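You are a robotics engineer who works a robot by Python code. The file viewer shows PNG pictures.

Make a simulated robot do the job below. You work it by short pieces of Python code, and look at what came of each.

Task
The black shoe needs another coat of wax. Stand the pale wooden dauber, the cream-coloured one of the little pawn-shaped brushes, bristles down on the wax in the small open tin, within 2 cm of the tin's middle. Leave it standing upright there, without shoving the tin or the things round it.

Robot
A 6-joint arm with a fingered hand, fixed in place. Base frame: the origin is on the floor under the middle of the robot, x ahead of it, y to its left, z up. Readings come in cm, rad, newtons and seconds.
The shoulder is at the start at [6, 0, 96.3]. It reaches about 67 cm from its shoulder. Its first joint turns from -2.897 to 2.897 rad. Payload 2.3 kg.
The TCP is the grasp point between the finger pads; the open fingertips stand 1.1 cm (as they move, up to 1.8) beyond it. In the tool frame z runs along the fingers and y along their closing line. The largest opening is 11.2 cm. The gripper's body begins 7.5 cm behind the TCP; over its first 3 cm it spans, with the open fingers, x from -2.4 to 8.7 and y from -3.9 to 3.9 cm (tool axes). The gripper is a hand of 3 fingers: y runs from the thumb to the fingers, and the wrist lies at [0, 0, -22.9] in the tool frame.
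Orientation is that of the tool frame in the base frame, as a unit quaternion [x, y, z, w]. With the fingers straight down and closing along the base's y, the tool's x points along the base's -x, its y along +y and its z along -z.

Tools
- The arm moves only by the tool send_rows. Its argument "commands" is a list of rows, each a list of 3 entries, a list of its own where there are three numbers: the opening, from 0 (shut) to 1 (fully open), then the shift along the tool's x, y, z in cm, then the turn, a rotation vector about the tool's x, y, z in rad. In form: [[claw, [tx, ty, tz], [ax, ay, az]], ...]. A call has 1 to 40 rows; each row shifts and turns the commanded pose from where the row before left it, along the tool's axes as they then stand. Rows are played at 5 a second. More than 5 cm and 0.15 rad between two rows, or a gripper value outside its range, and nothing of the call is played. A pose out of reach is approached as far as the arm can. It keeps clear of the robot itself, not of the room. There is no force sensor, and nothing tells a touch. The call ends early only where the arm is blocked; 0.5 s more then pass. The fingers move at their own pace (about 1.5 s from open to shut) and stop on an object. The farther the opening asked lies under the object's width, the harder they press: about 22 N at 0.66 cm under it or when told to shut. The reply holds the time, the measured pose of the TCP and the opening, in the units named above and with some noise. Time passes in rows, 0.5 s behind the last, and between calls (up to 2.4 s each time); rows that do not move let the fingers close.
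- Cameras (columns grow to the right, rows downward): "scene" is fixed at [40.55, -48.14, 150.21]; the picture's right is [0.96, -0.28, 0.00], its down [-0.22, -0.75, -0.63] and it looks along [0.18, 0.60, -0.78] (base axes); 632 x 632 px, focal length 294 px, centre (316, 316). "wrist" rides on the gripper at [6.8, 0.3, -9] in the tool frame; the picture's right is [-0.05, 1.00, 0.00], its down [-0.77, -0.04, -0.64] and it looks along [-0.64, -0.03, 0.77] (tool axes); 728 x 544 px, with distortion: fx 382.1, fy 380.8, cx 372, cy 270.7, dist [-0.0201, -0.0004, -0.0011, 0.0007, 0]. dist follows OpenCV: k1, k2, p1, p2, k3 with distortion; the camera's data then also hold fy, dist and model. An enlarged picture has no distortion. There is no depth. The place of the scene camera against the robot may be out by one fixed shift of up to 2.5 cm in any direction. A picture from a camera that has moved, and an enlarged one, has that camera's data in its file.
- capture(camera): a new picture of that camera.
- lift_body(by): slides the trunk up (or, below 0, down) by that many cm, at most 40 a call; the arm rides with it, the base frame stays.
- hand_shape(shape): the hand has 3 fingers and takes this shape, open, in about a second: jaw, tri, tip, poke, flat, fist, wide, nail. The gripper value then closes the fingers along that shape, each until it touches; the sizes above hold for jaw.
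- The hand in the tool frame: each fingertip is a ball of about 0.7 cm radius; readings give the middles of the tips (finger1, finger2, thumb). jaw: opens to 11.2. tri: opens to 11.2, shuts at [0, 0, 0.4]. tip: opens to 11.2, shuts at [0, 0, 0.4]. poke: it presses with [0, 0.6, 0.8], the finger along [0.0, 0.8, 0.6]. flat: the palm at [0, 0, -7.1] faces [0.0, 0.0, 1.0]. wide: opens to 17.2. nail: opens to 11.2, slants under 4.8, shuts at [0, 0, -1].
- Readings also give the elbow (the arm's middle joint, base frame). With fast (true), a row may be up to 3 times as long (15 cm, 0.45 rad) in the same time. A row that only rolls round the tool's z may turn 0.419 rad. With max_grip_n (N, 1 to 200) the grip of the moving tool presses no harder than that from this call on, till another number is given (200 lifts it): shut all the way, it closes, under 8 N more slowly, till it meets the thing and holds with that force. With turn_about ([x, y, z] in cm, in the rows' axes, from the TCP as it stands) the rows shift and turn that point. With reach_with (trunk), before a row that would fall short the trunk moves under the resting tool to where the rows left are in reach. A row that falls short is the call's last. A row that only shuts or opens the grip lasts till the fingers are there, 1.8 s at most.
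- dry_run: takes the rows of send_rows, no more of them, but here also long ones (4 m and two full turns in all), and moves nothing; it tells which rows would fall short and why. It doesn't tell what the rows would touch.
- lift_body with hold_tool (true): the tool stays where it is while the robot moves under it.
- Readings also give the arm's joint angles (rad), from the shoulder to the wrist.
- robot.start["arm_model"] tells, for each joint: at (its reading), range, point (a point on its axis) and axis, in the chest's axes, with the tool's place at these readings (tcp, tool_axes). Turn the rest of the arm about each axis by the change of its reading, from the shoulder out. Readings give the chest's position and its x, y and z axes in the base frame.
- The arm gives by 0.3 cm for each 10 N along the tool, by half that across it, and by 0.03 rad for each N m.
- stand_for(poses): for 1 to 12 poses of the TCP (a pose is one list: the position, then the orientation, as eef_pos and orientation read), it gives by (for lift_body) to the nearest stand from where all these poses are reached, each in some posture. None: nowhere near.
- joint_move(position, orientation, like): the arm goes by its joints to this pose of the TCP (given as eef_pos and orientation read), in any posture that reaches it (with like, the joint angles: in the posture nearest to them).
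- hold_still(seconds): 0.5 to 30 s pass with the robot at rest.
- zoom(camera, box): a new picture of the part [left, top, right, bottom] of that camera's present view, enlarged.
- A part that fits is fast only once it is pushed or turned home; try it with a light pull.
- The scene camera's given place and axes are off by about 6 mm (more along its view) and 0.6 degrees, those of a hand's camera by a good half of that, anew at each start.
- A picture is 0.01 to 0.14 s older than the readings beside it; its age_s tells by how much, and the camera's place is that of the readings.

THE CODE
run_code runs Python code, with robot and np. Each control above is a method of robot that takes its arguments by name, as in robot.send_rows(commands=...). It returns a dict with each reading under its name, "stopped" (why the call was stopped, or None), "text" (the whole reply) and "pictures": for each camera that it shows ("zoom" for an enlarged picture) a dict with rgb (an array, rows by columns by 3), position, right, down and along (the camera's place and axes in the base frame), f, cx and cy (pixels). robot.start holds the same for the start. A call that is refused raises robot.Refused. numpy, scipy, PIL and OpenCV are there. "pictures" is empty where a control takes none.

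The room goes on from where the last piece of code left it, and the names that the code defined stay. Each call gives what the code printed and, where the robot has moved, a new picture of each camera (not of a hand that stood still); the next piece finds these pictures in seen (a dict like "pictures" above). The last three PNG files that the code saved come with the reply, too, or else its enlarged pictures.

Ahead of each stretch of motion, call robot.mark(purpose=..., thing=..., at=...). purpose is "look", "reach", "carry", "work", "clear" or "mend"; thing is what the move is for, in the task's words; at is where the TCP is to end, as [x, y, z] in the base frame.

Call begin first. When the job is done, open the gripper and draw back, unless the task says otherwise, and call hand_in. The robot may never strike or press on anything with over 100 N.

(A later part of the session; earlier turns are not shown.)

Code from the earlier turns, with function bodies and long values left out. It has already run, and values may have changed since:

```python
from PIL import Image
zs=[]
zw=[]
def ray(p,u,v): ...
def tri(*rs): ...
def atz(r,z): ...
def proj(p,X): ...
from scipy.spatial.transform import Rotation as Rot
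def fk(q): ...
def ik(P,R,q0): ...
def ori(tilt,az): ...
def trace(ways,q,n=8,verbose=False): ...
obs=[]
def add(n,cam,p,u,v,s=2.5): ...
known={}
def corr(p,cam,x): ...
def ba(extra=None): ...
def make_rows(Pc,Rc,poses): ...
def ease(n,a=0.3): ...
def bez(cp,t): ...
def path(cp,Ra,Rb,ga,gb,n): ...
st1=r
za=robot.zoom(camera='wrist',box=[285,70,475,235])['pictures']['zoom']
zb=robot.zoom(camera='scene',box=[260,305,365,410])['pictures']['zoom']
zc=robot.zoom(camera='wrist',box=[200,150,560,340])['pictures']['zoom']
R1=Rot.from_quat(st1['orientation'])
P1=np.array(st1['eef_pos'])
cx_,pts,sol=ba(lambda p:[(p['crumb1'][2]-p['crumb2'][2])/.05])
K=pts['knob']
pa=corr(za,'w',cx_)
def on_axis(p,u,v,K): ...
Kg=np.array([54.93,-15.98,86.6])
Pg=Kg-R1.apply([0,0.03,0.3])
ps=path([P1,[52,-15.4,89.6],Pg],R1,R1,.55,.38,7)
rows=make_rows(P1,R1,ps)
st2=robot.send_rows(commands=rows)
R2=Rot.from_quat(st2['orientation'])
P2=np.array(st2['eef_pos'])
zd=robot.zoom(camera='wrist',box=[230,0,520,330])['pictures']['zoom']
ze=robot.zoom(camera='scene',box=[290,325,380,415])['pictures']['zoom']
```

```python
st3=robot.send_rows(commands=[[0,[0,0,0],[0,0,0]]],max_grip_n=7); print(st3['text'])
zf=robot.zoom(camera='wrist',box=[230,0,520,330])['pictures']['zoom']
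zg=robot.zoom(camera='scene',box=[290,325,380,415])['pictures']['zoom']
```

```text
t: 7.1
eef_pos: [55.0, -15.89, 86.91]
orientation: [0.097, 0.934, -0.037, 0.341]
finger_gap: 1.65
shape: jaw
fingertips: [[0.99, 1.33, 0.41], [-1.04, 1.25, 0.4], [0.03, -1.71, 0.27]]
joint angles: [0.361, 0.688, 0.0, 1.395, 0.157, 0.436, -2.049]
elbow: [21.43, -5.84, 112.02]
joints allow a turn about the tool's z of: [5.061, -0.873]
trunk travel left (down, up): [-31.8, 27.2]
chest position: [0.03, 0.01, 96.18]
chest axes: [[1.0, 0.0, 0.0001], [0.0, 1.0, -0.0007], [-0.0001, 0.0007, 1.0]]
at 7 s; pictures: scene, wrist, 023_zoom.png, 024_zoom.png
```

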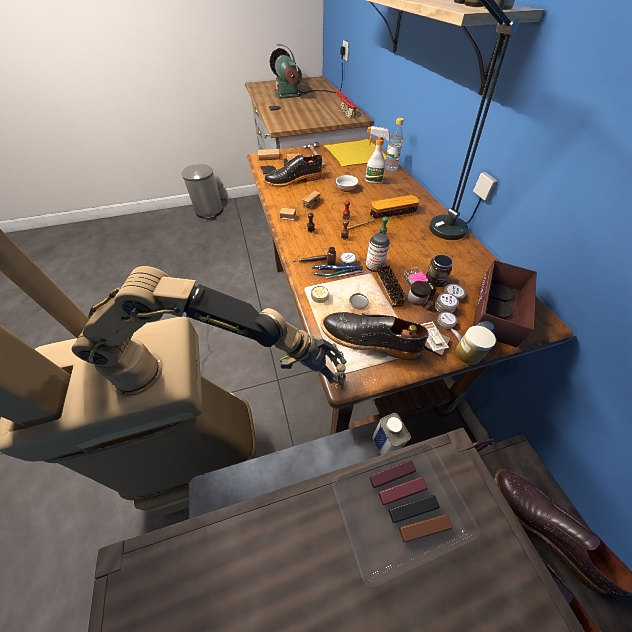

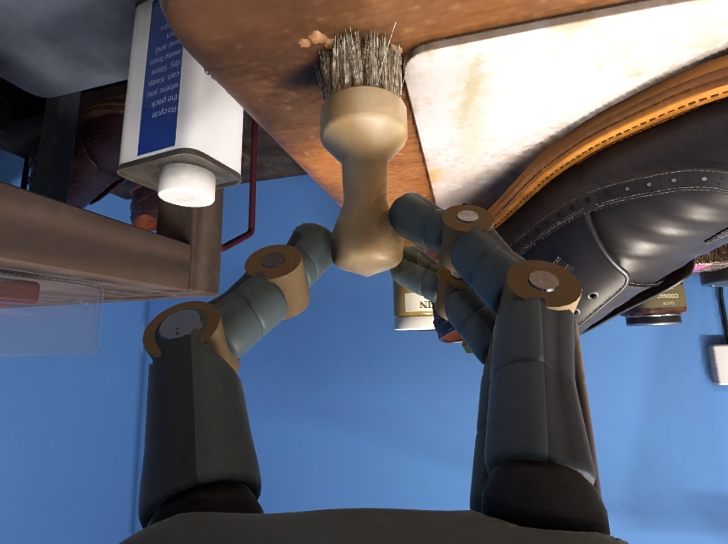

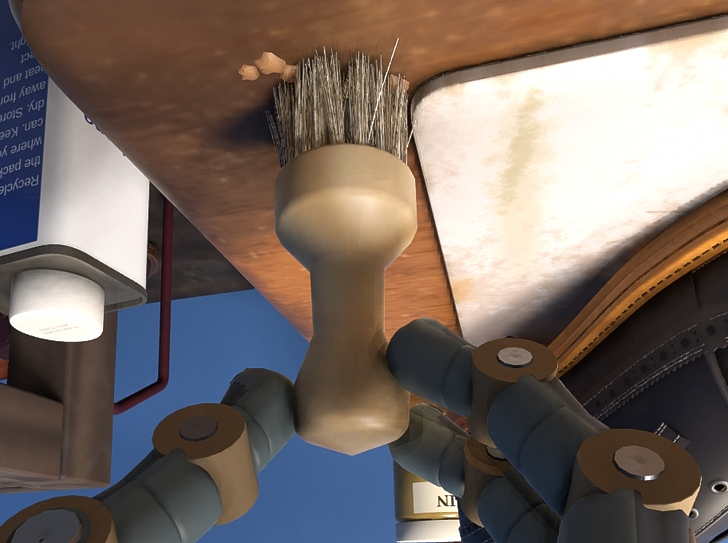

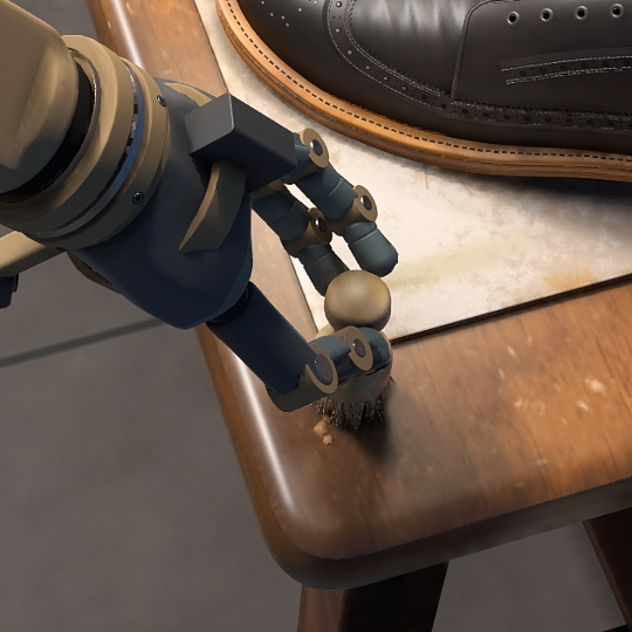

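```python
pz=corr(zs[0],'s',cx_)
print('toe',atz(ray(pz,236,315),81.5),atz(ray(pz,300,290),85))
R3=Rot.from_quat(st3['orientation']);P3=np.array(st3['eef_pos'])
k_t=R3.inv().apply(Kg-P3)
Rt=Rot.from_euler('z',22,degrees=True)*R3
Tin=np.array([58.58,12.78])
Pov=np.r_[Tin,86.6+5.0]-Rt.apply(k_t); print(Pov)
cp=[P3,P3+[0,0,9],[53.5,-12,97],[53.5,3,96],[57.5,12.4,96],Pov]
ps=path(cp,R3,Rt,0,0,20)
q=np.array(st3['joint angles'])
for g,P,R in ps:
    q,e=ik(P,R,q); print(P,'bristles z',round(P[2]-6.9,1),q)
rows=make_rows(P3,R3,ps)
d=robot.dry_run(commands=rows); print(d['text'])
```

```text
toe [55.38  1.44 81.5 ] [59.21 -0.3  85.  ]
[58.61 12.89 91.91]
[ 55.   -15.88  87.45] bristles z 80.5 [ 0.36  0.68  0.    1.38  0.13  0.46 -2.04]
[ 54.98 -15.84  88.37] bristles z 81.5 [ 0.36  0.66 -0.    1.36  0.12  0.5  -2.06]
[ 54.94 -15.68  89.66] bristles z 82.8 [ 0.36  0.64  0.    1.34  0.11  0.56 -2.08]
[ 54.83 -15.23  91.27] bristles z 84.4 [ 0.36  0.61 -0.    1.31  0.08  0.62 -2.09]
[ 54.66 -14.12  93.  ] bristles z 86.1 [ 0.34  0.57 -0.    1.3   0.05  0.69 -2.09]
[ 54.47 -12.27  94.33] bristles z 87.4 [ 0.3   0.53 -0.    1.31  0.02  0.72 -2.07]
[ 54.37 -10.11  95.11] bristles z 88.2 [ 0.25  0.49 -0.    1.33 -0.02  0.73 -2.03]
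[54.36 -7.86 95.56] bristles z 88.7 [ 0.2   0.47 -0.    1.35 -0.05  0.73 -1.98]
[54.43 -5.57 95.79] bristles z 88.9 [ 0.14  0.45 -0.    1.36 -0.08  0.73 -1.93]
[54.58 -3.28 95.89] bristles z 89.0 [ 0.09  0.45 -0.    1.37 -0.12  0.73 -1.87]
[54.8  -0.99 95.89] bristles z 89.0 [ 0.03  0.45 -0.    1.36 -0.15  0.73 -1.82]
[55.09  1.29 95.8 ] bristles z 88.9 [-0.03  0.47 -0.    1.34 -0.19  0.73 -1.77]
[55.46  3.55 95.64] bristles z 88.7 [-0.08  0.49 -0.    1.31 -0.23  0.74 -1.72]
[55.92  5.79 95.38] bristles z 88.5 [-0.13  0.53 -0.    1.26 -0.26  0.76 -1.68]
[56.47  7.99 95.  ] bristles z 88.1 [-0.18  0.58 -0.    1.2  -0.29  0.78 -1.65]
[57.06  9.91 94.49] bristles z 87.6 [-0.22  0.63 -0.    1.13 -0.31  0.8  -1.63]
[57.63 11.37 93.86] bristles z 87.0 [-0.25  0.68 -0.    1.07 -0.32  0.81 -1.63]
[58.12 12.32 93.13] bristles z 86.2 [-0.26  0.73  0.    1.02 -0.32  0.81 -1.62]
[58.45 12.77 92.41] bristles z 85.5 [-0.27  0.76  0.    1.   -0.31  0.8  -1.63]
[58.61 12.89 91.91] bristles z 85.0 [-0.27  0.77  0.    1.   -0.31  0.79 -1.63]
every row is in reach
fingertips at the last pose, as now bent (base frame): [[57.7, 13.9, 91.0], [59.2, 14.2, 92.3], [58.9, 11.1, 91.8]]
at 7 s; pictures: scene, wrist
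```

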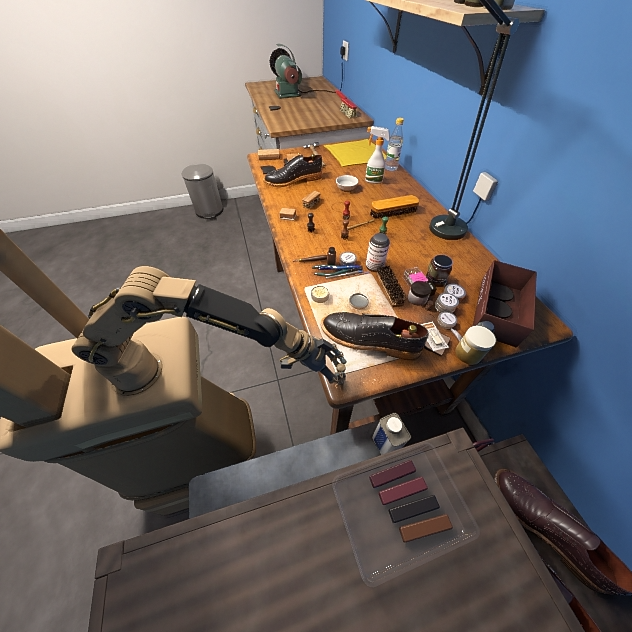

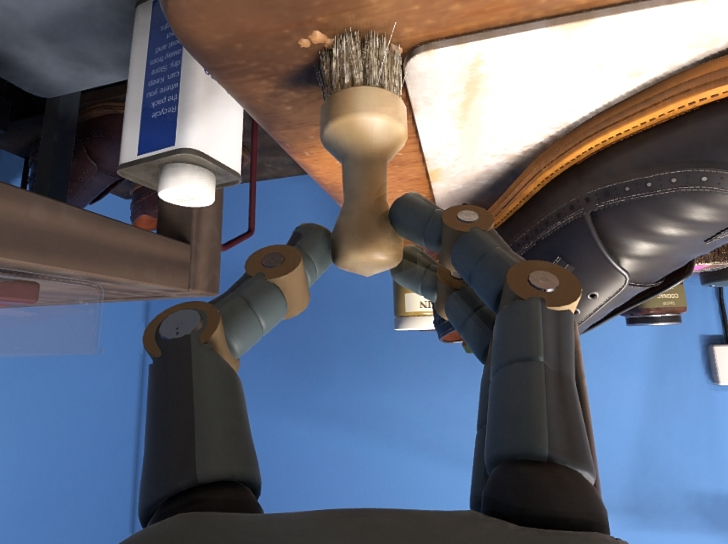

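```python
robot.mark(purpose='carry',thing='pale wooden dauber',at=[float(v) for v in Pov])
st4=robot.send_rows(commands=rows); print(st4['text'])
zh=robot.zoom(camera='wrist',box=[230,0,520,330])['pictures']['zoom']
zi=robot.zoom(camera='scene',box=[290,255,350,315])['pictures']['zoom']
```

```text
t: 11.9
eef_pos: [58.44, 12.85, 91.92]
orientation: [-0.081, 0.935, 0.031, 0.343]
finger_gap: 1.66
shape: jaw
fingertips: [[0.99, 1.33, 0.41], [-1.04, 1.25, 0.4], [0.03, -1.71, 0.27]]
joint angles: [-0.258, 0.756, 0.0, 1.021, -0.279, 0.773, -1.644]
elbow: [23.31, 4.52, 110.78]
joints allow a turn about the tool's z of: [4.538, -1.222]
trunk travel left (down, up): [-31.8, 27.2]
chest position: [-0.09, 0.15, 96.21]
chest axes: [[1.0, 0.0, 0.0001], [0.0, 1.0, -0.0015], [-0.0001, 0.0015, 1.0]]
at 12 s; pictures: scene, wrist, 029_zoom.png, 030_zoom.png
```

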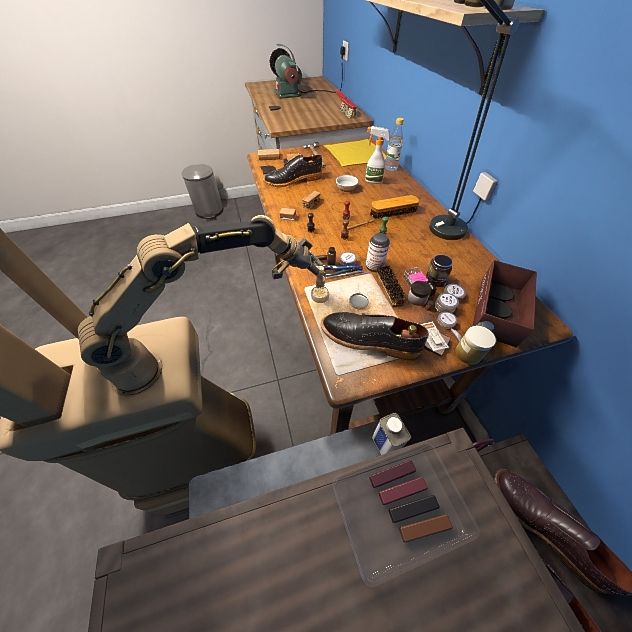

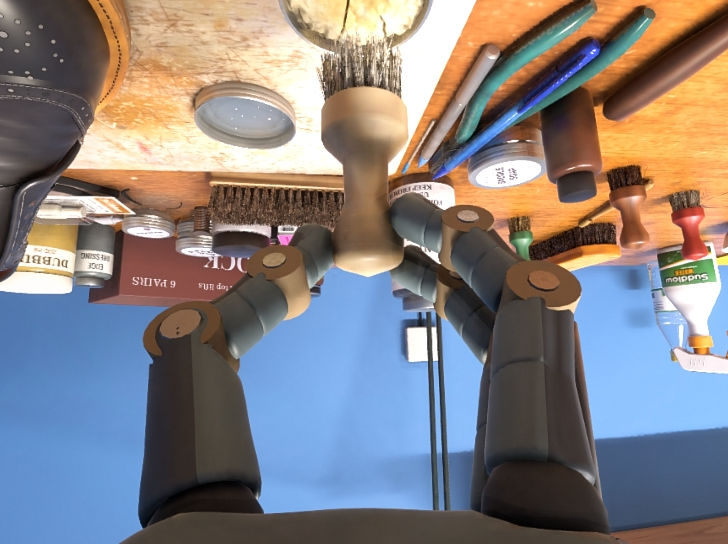

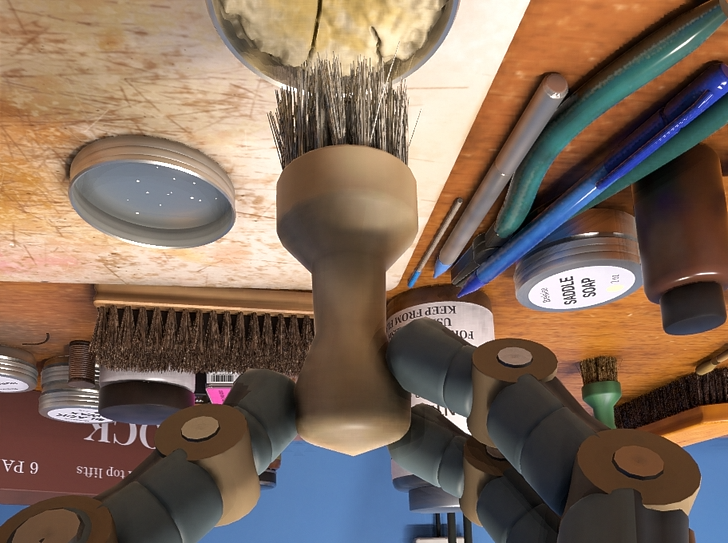

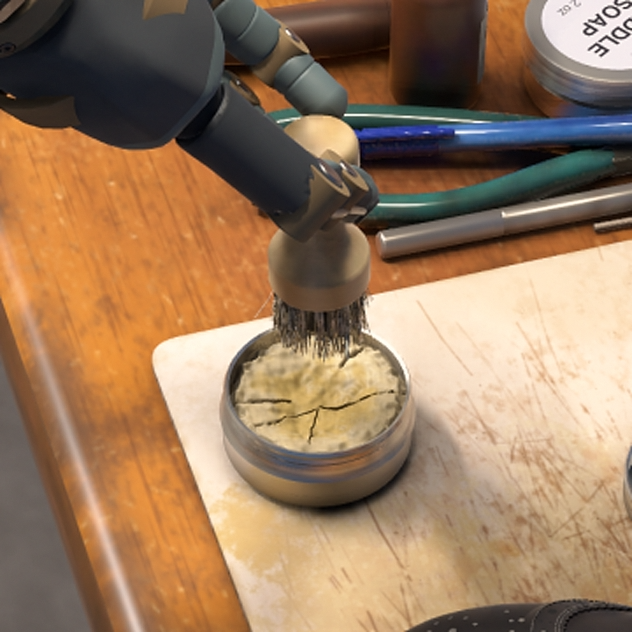

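```python
add('lid','w',zh,152,200,4); add('pen end','w',zh,556,84,4); add('pen tip','w',zh,435,277,3)
add('crack','s',zi,319,408,3); add('rim','s',zi,317,389,3)
add('crumb1','w',zd,270,63,3); add('crumb2','w',zd,249,73,3); add('knob','w',zd,348,408,6)
add('crack2','s',zi,310,443,4); add('crack2','w',zw[1],387,153,30)
obs[:]=[o for o in obs if o[0]!='crack2']
add('crackL','s',zi,290,402,4); add('crackL','w',zw[1],389,177,4)
cx_,pts,sol=ba(lambda p:[(p['crumb1'][2]-p['crumb2'][2])/.05])
R4=Rot.from_quat(st4['orientation']);P4=np.array(st4['eef_pos'])
pi_=corr(zi,'s',cx_); phh=corr(zh,'w',cx_)
print('dauber base',*tri(ray(pi_,320,272),ray(phh,347,207)))
print('dauber knob',*tri(ray(pi_,321,153),ray(phh,353,408)))
print('pred knob',P4+R4.apply(k_t),'tilt',np.degrees((R4*R3.inv()).as_rotvec()))
import cv2
def draw(p,circles,name):
    im=np.ascontiguousarray(p['rgb']).copy()
    for c,rad,col in circles:
        for a in np.linspace(0,2*np.pi,60):
            u,v=proj(p,np.array(c)+rad*np.array([np.cos(a),np.sin(a),0])); cv2.circle(im,(int(round(u)),int(round(v))),1,col,-1)
    Image.fromarray(im).save(name)
cs=[(pts['rim'],2.62,(255,0,0)),(np.r_[pts['rim'][:2],81.9],1.5,(0,0,255))]
draw(phh,cs,'a.png');draw(pi_,cs,'b.png');draw(corr(zw[1],'w',cx_),cs,'c.png')
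```

```text
scene [-0.82 -0.12  1.7 ] [-0.26 -0.25  0.2 ] wrist [ 0.15  0.08 -0.58] [-0.06  0.09 -0.14] rms 0.4933794212408062
crack [58.57 12.83 81.81] [0.14 0.12 0.16]
crackL [57.76 13.16 81.95] [0.16 0.13 0.19]
crumb1 [ 53.61 -17.02  79.95] [0.13 0.09 0.13]
crumb2 [ 53.68 -17.51  79.97] [0.13 0.1  0.13]
knob [ 54.92 -15.92  86.62] [0.19 0.11 0.12]
lid [69.26  7.2  81.25] [0.2  0.12 0.18]
matcorner [54.93 18.15 80.16] [0.17 0.13 0.21]
pen end [62.85 20.33 80.27] [0.19 0.14 0.21]
pen tip [76.25 20.01 80.33] [0.26 0.16 0.22]
rim [58.51 12.87 82.57] [0.14 0.12 0.16]
dauber base [58.62 12.99 87.39] [array([0.04, 0.07, 0.08]), array([-0.04, -0.07, -0.08])]
dauber knob [58.61 13.01 91.78] [array([0.  , 0.04, 0.04]), array([-0.  , -0.04, -0.04])]
pred knob [58.41 12.74 91.61] tilt [ 0.31 -0.18 21.87]
at 12 s; pictures: a.png, b.png, c.png
```

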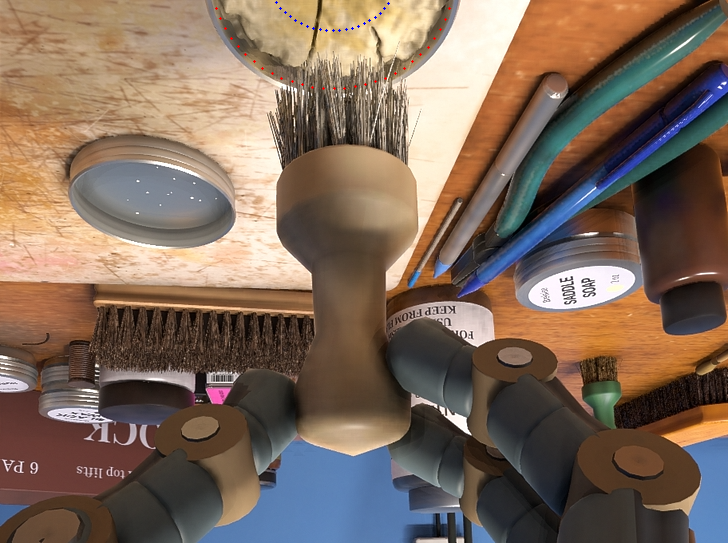

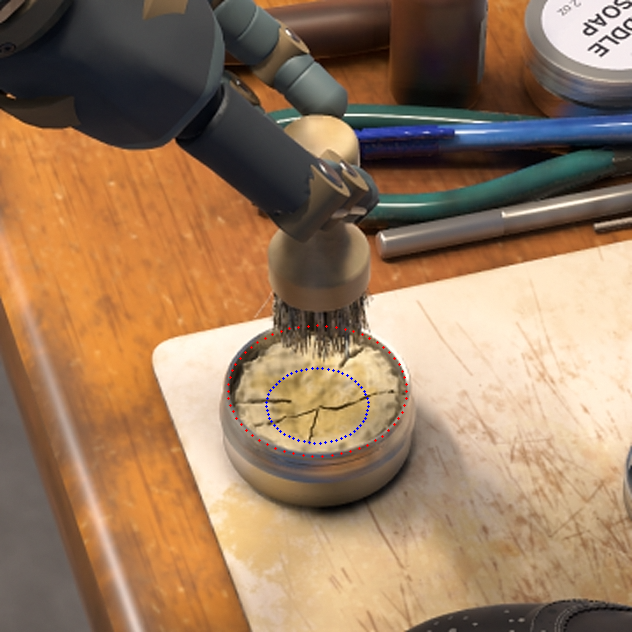

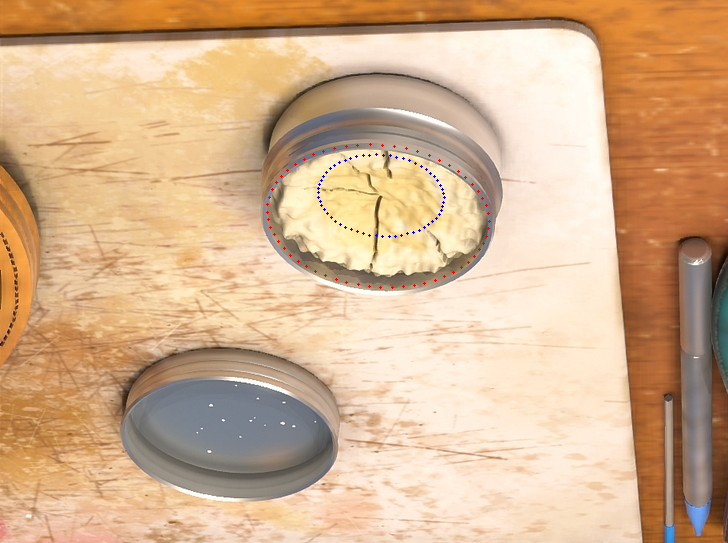

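```python
Pd=P4+np.array([-0.08,-0.1,-2.98])
ps=[(0,P4+(Pd-P4)*s,R4) for s in (.15,.4,.65,.82,.93,1)]
robot.mark(purpose='carry',thing='pale wooden dauber',at=[float(v) for v in Pd])
st5=robot.send_rows(commands=make_rows(P4,R4,ps)); print(st5['text'])
zj=robot.zoom(camera='wrist',box=[230,0,520,330])['pictures']['zoom']
zk=robot.zoom(camera='scene',box=[290,255,350,315])['pictures']['zoom']
zl=robot.zoom(camera='wrist',box=[270,0,450,135])['pictures']['zoom']
def shift(a,b,box):
    x0,y0,x1,y1=box
    def g(p):
        im=cv2.GaussianBlur(cv2.cvtColor(p['rgb'],cv2.COLOR_RGB2GRAY).astype(np.float32),(0,0),1.2)
        return np.hypot(cv2.Sobel(im,-1,1,0),cv2.Sobel(im,-1,0,1))
    m=cv2.matchTemplate(g(b)[y0-15:y1+15,x0-15:x1+15],g(a)[y0:y1,x0:x1],cv2.TM_CCOEFF_NORMED)
    _,v,_,l=cv2.minMaxLoc(m); return l[0]-15,l[1]-15,round(v,2)
print(shift(zh,zj,(290,125,405,175)),shift(zh,zj,(315,430,385,465)))
```

```text
t: 13.4
eef_pos: [58.3, 12.6, 89.07]
orientation: [-0.081, 0.935, 0.031, 0.343]
finger_gap: 1.66
shape: jaw
fingertips: [[0.99, 1.33, 0.41], [-1.04, 1.25, 0.4], [0.03, -1.71, 0.27]]
joint angles: [-0.253, 0.771, 0.0, 1.133, -0.25, 0.625, -1.592]
elbow: [23.42, 4.66, 110.63]
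joints allow a turn about the tool's z of: [4.538, -1.396]
trunk travel left (down, up): [-31.8, 27.2]
chest position: [-0.09, 0.15, 96.21]
chest axes: [[1.0, 0.0, 0.0001], [0.0, 1.0, -0.0015], [-0.0001, 0.0015, 1.0]]
(1, 1, 0.84) (1, 0, 0.91)
at 13 s; pictures: scene, wrist, 033_zoom.png, 034_zoom.png, 035_zoom.png
```

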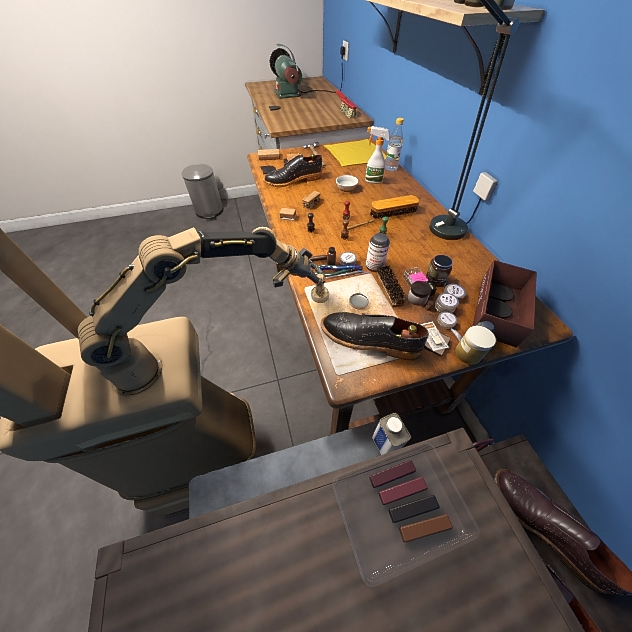

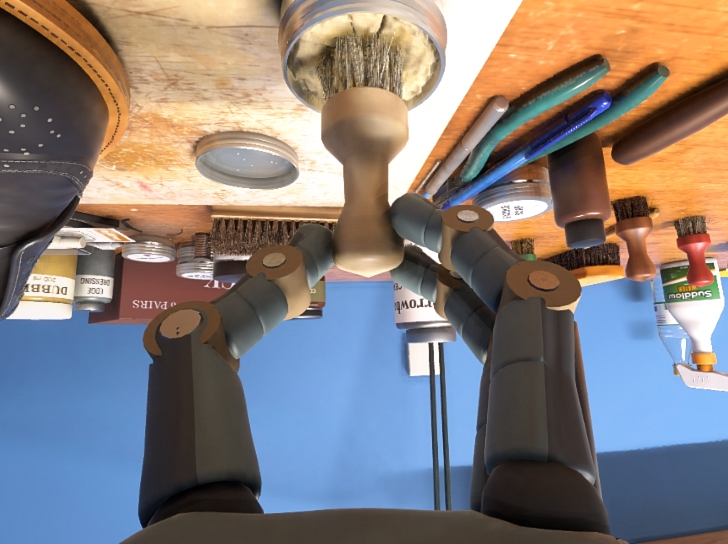

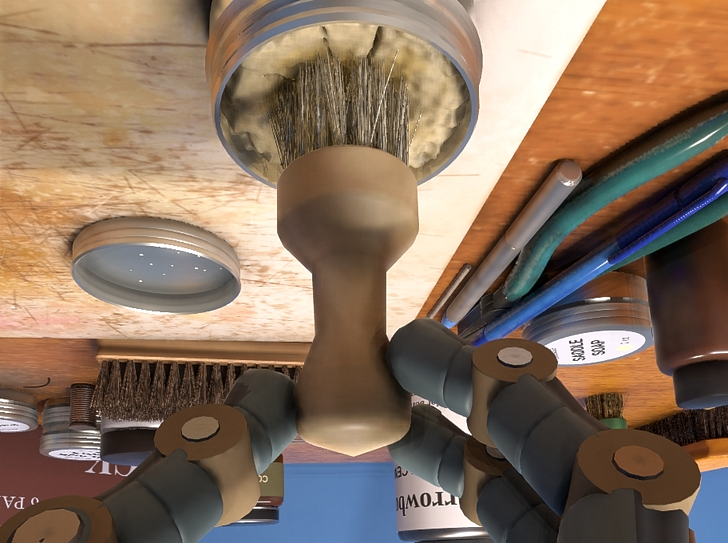

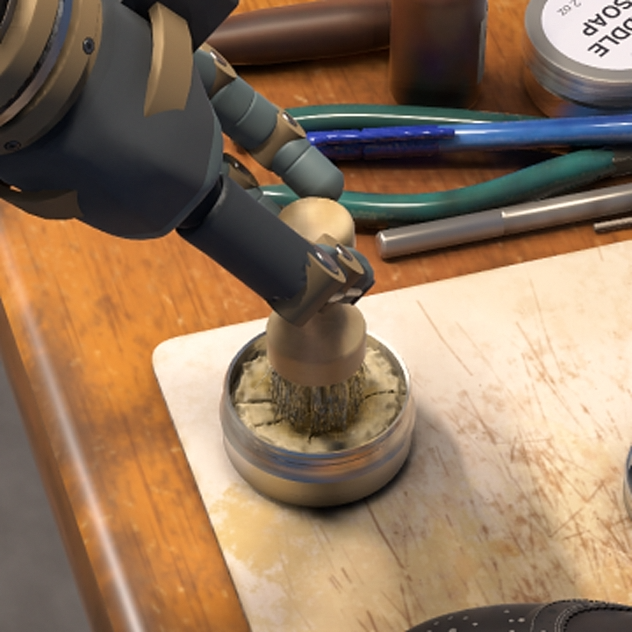

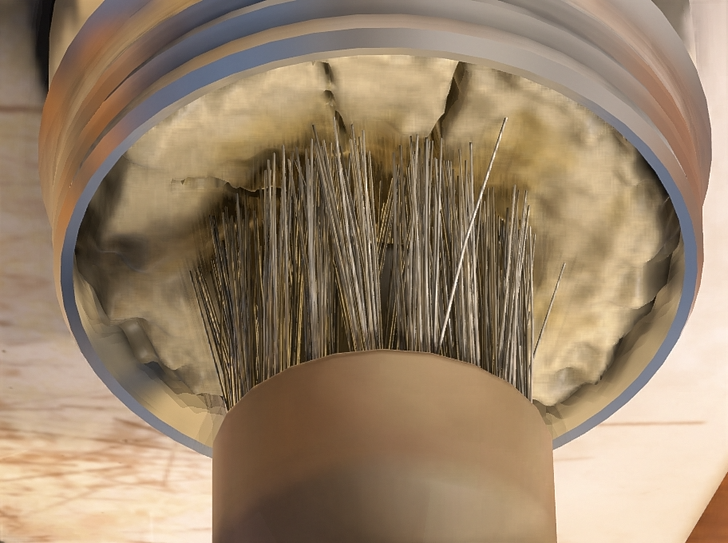

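```python
ims=[cv2.resize(p['rgb'][20:180,250:440],None,fx=3,fy=3,interpolation=cv2.INTER_CUBIC) for p in (zf,zh,zj)]
Image.fromarray(np.hstack(ims)).save('a.png')
pl=corr(zl,'w',cx_); pk=corr(zk,'s',cx_); pj=corr(zj,'w',cx_)
print('base',*tri(ray(pk,316,347),ray(pj,348,208)))
print('knob',*tri(ray(pk,316,235),ray(pj,354,408)))
print('start base',*tri(ray(corr(zs[1],'s',cx_),317,337),ray(corr(zd,'w',cx_),344,207)))
for z in (81.8,82.0,82.2):
    cs=[]
    print(z,atz(ray(pl,505,118),z),atz(ray(pl,250,190),z),atz(ray(pl,435,140),z))
print(pts['crackL'],proj(pl,pts['crackL']))
draw(pl,[(pts['rim'],2.66,(255,0,0)),(np.r_[pts['rim'][:2],81.9],1.5,(0,0,255))],'b.png')
zm=robot.zoom(camera='scene',box=[304,280,336,312])['pictures']['zoom']
Image.fromarray(zm['rgb']).save('c.png')
```

```text
base [58.4  12.66 84.57] [array([-0.01, -0.01, -0.01]), array([0.01, 0.01, 0.01])]
knob [58.41 12.71 88.85] [array([-0.01, -0.07, -0.07]), array([0.01, 0.07, 0.07])]
start base [ 55.01 -15.95  82.28] [array([0.04, 0.06, 0.03]), array([-0.04, -0.06, -0.03])]
81.8 [57.24 13.56 81.8 ] [58.22 11.54 81.8 ] [57.52 13.03 81.8 ]
82.0 [57.02 13.51 82.  ] [57.99 11.53 82.  ] [57.3  12.99 82.  ]
82.2 [56.81 13.46 82.2 ] [57.76 11.52 82.2 ] [57.08 12.95 82.2 ]
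[57.76 13.16 81.95] (np.float64(446.3607452199), np.float64(180.54071689293005))
at 13 s; pictures: a.png, b.png, c.png
```

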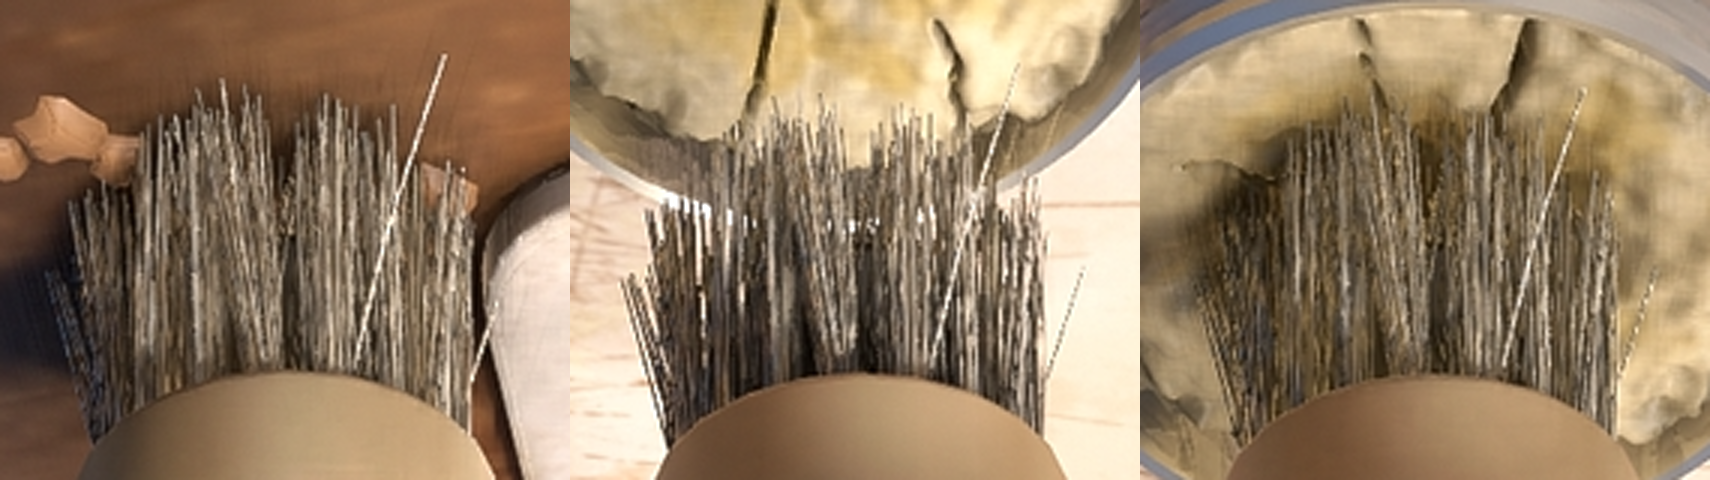

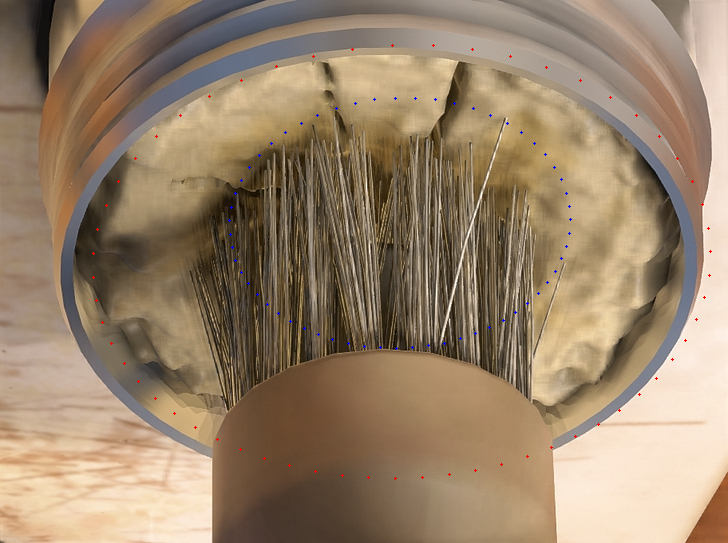

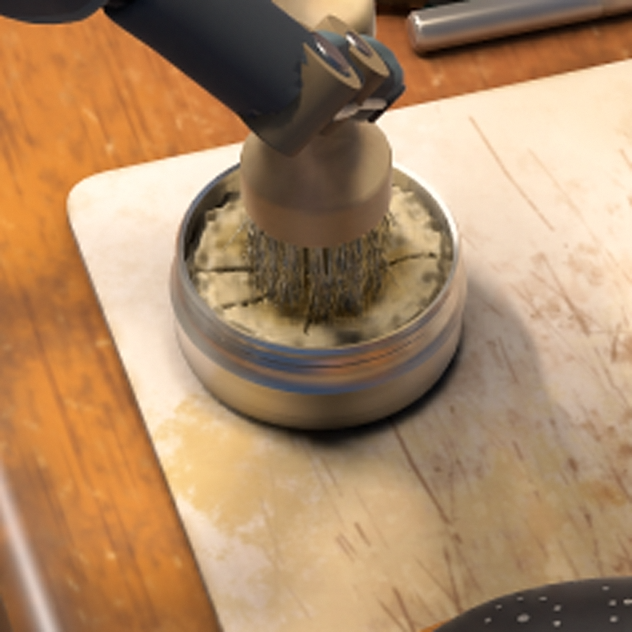

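```python
R5=Rot.from_quat(st5['orientation']);P5=np.array(st5['eef_pos'])
Pe=P5+[0,0,-0.2]
robot.mark(purpose='carry',thing='pale wooden dauber',at=[float(v) for v in Pe])
st6=robot.send_rows(commands=make_rows(P5,R5,[(0,Pe,R5)])); print(st6['text'])
zn=robot.zoom(camera='wrist',box=[230,0,520,330])['pictures']['zoom']
zo=robot.zoom(camera='scene',box=[290,255,350,315])['pictures']['zoom']
zp=robot.zoom(camera='wrist',box=[270,0,450,135])['pictures']['zoom']
print('dauber in hand',shift(zj,zn,(290,125,405,175)),shift(zj,zn,(315,430,385,465)),shift(zl,zp,(230,330,540,420)))
print('tin in hand view',shift(zl,zp,(250,20,520,70)))
print('scene: base',shift(zk,zo,(270,340,365,390)),'knob',shift(zk,zo,(290,195,355,235)),'hand',shift(zk,zo,(60,150,220,240)),'tin',shift(zk,zo,(230,440,410,505)))
```

```text
t: 13.9
eef_pos: [58.26, 12.54, 89.05]
orientation: [-0.082, 0.935, 0.031, 0.343]
finger_gap: 1.66
shape: jaw
fingertips: [[0.99, 1.33, 0.41], [-1.04, 1.25, 0.4], [0.03, -1.71, 0.27]]
joint angles: [-0.253, 0.77, 0.0, 1.141, -0.248, 0.616, -1.588]
elbow: [23.42, 4.66, 110.63]
joints allow a turn about the tool's z of: [4.538, -1.396]
trunk travel left (down, up): [-31.8, 27.2]
chest position: [-0.12, 0.15, 96.22]
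chest axes: [[1.0, 0.0, 0.0005], [0.0, 1.0, -0.0014], [-0.0005, 0.0014, 1.0]]
dauber in hand (0, 4, 0.82) (1, 3, 0.91) (1, 9, 0.88)
tin in hand view (1, 13, 0.96)
scene: base (1, 2, 0.84) knob (0, 2, 0.95) hand (1, 4, 0.97) tin (0, 0, 0.94)
at 14 s; pictures: scene, wrist, 039_zoom.png, 040_zoom.png, 041_zoom.png
```

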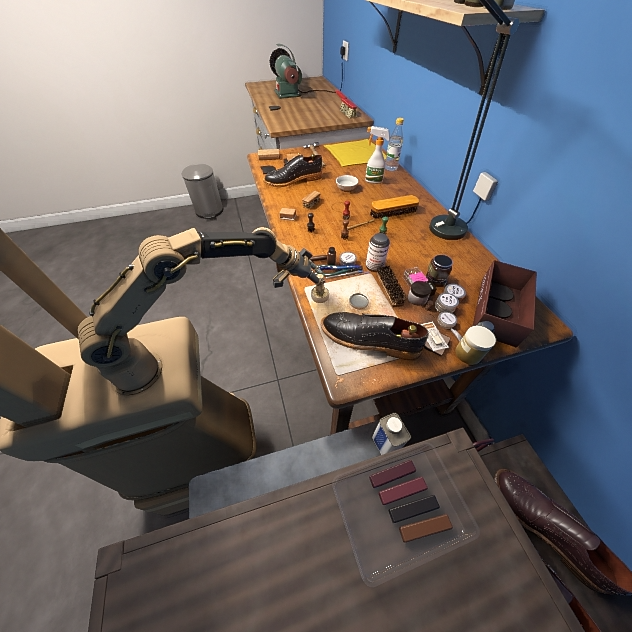

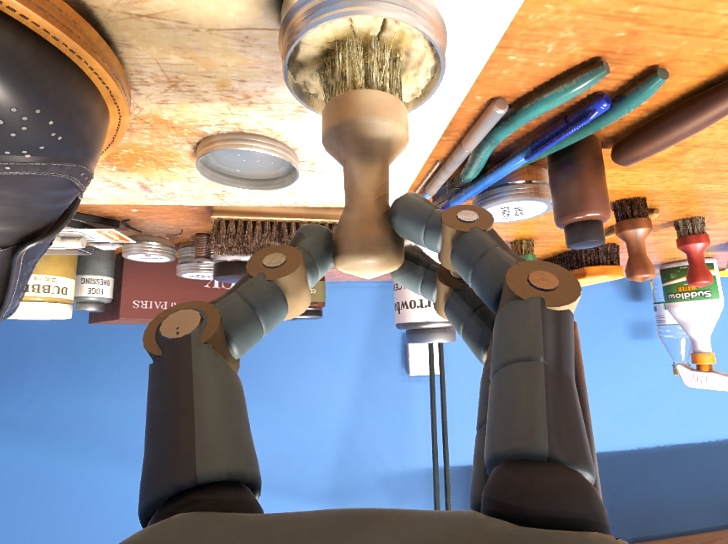

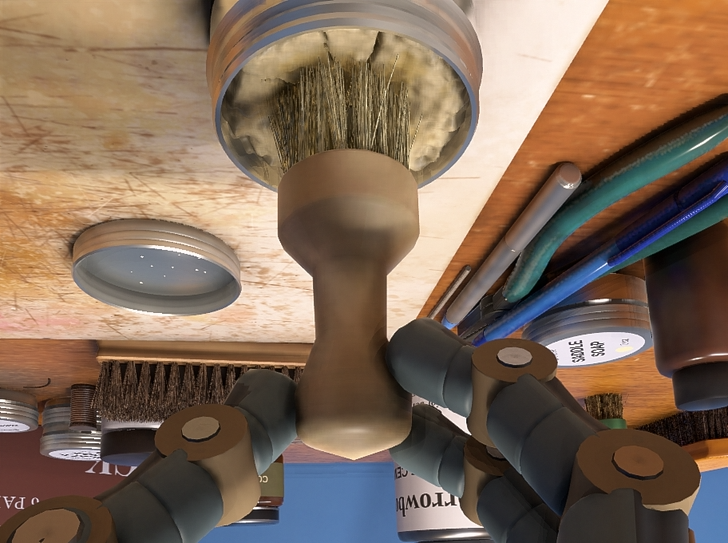

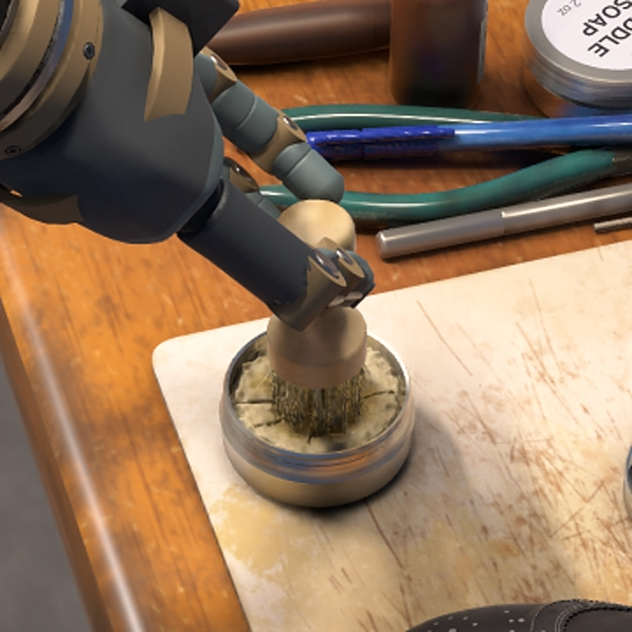

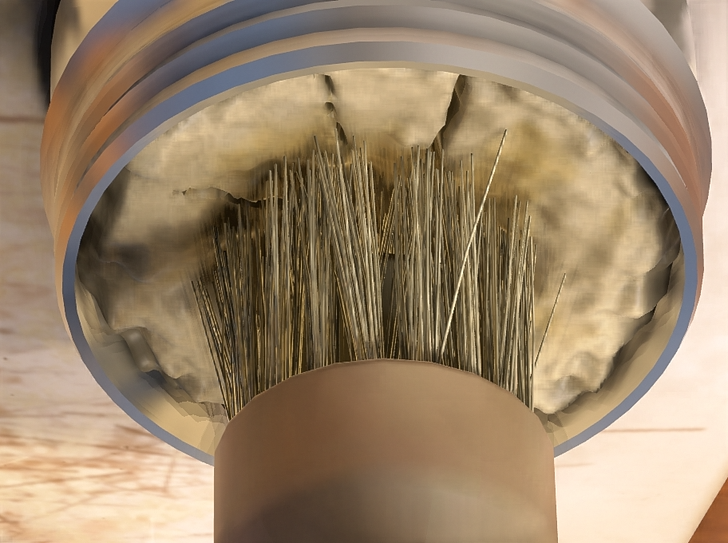

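```python
R6=Rot.from_quat(st6['orientation']);P6=np.array(st6['eef_pos'])
Pback=P6+np.array([-10.5,-1.85,9.5])
robot.mark(purpose='clear',thing='pale wooden dauber',at=[float(v) for v in Pback])
ps=[(.5,P6,R6)]+path([P6,P6+R6.apply([0,0,-5]),Pback],R6,R6,.5,1,8)
st7=robot.send_rows(commands=make_rows(P6,R6,ps)); print(st7['text'])
zq=robot.zoom(camera='wrist',box=[270,0,470,200])['pictures']['zoom']
zr=robot.zoom(camera='scene',box=[290,255,350,315])['pictures']['zoom']
zt=robot.zoom(camera='scene',box=[280,250,400,400])['pictures']['zoom']
print('tin',shift(zi,zr,(230,440,410,505)),'base',shift(zo,zr,(270,340,365,390)),'knob',shift(zo,zr,(290,195,355,235)))
```

```text
t: 17.4
eef_pos: [47.9, 10.76, 98.43]
orientation: [-0.081, 0.935, 0.031, 0.343]
finger_gap: 11.18
shape: jaw
fingertips: [[1.01, 6.33, 0.35], [-0.96, 6.29, 0.41], [-0.05, -6.38, 0.29]]
joint angles: [-0.284, 0.19, 0.0, 1.63, -0.3, 0.724, -1.58]
elbow: [12.83, 2.06, 118.05]
joints allow a turn about the tool's z of: [4.538, -1.396]
trunk travel left (down, up): [-31.8, 27.2]
chest position: [-0.13, 0.14, 96.21]
chest axes: [[1.0, 0.0, 0.0005], [0.0, 1.0, -0.0014], [-0.0005, 0.0014, 1.0]]
tin (0, 0, 0.91) base (-1, -2, 0.54) knob (3, -3, 0.88)
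at 17 s; pictures: scene, wrist, 044_zoom.png, 045_zoom.png, 046_zoom.png
```

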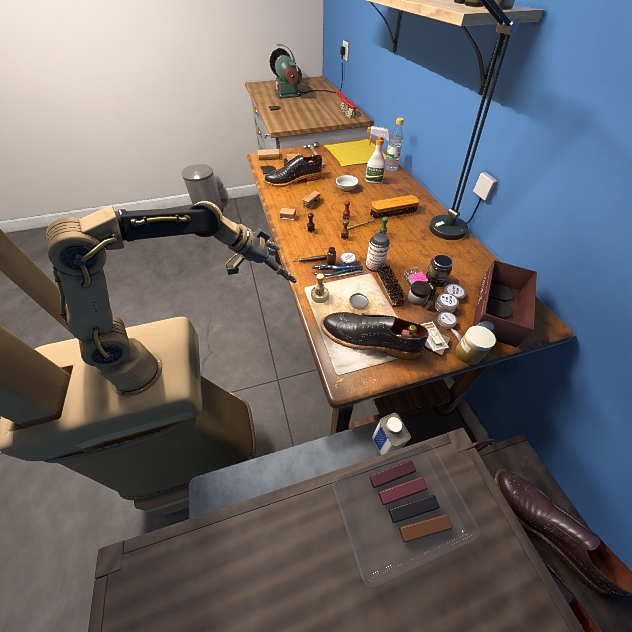

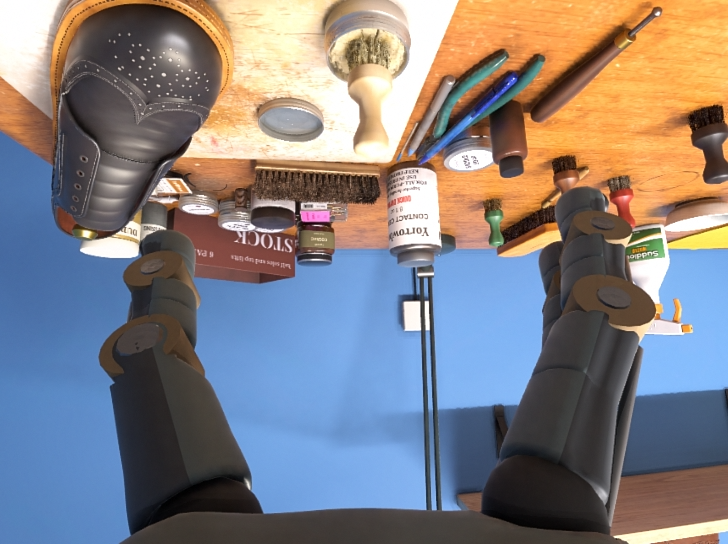

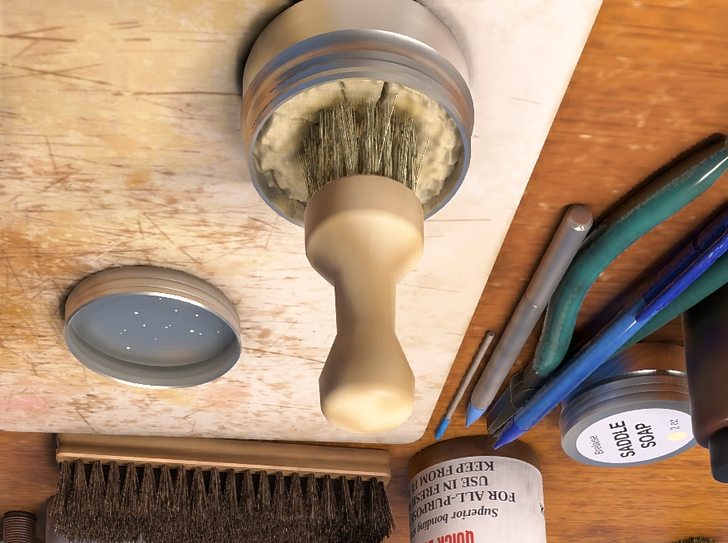

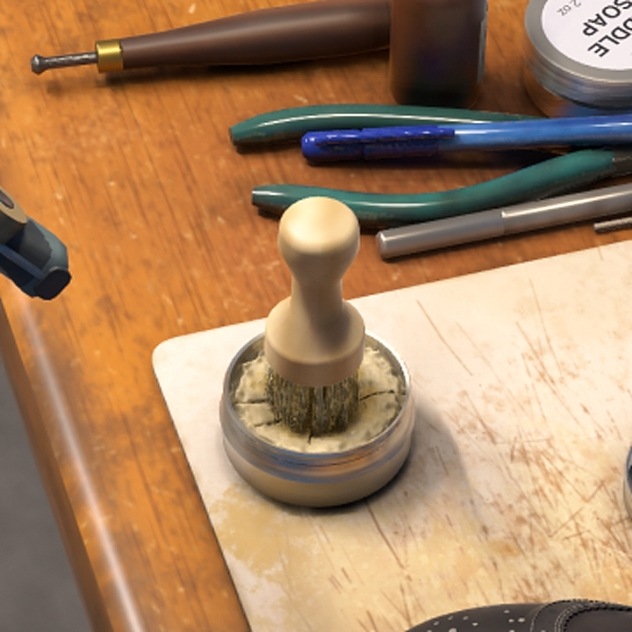

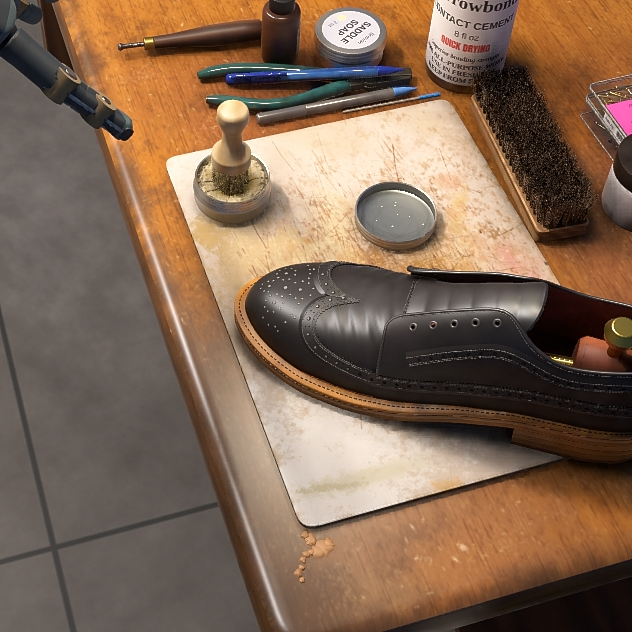

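```python
a=corr(zr,'s',cx_); b=corr(zq,'w',cx_)
B=tri(ray(a,315,346),ray(b,364,222))[0]; Kn=tri(ray(a,319,234),ray(b,367,388))[0]; C=tri(ray(a,317,389),ray(b,360,154))[0]
print(B,Kn,C,'offset',np.linalg.norm((B-C)[:2]),'lean',np.degrees(np.arctan2(np.linalg.norm((Kn-B)[:2]),(Kn-B)[2])))
for n,bx in dict(tin=(190,195,275,230),lid=(350,180,440,250),shoe=(240,260,420,400),pens=(250,60,440,125)).items(): print(n,shift(zs[0],zt,bx))
```

```text
[58.45 12.91 84.38] [58.53 12.89 88.76] [58.51 12.91 82.5 ] offset 0.0580577611514977 lean 1.0876218911489488
tin (0, 0, 0.8)
lid (0, 0, 1.0)
shoe (0, 0, 0.98)
pens (0, 0, 1.0)
at 17 s; pictures: none, as the robot has not moved
```

Request:
hand_in()

```text
Handed in.
```

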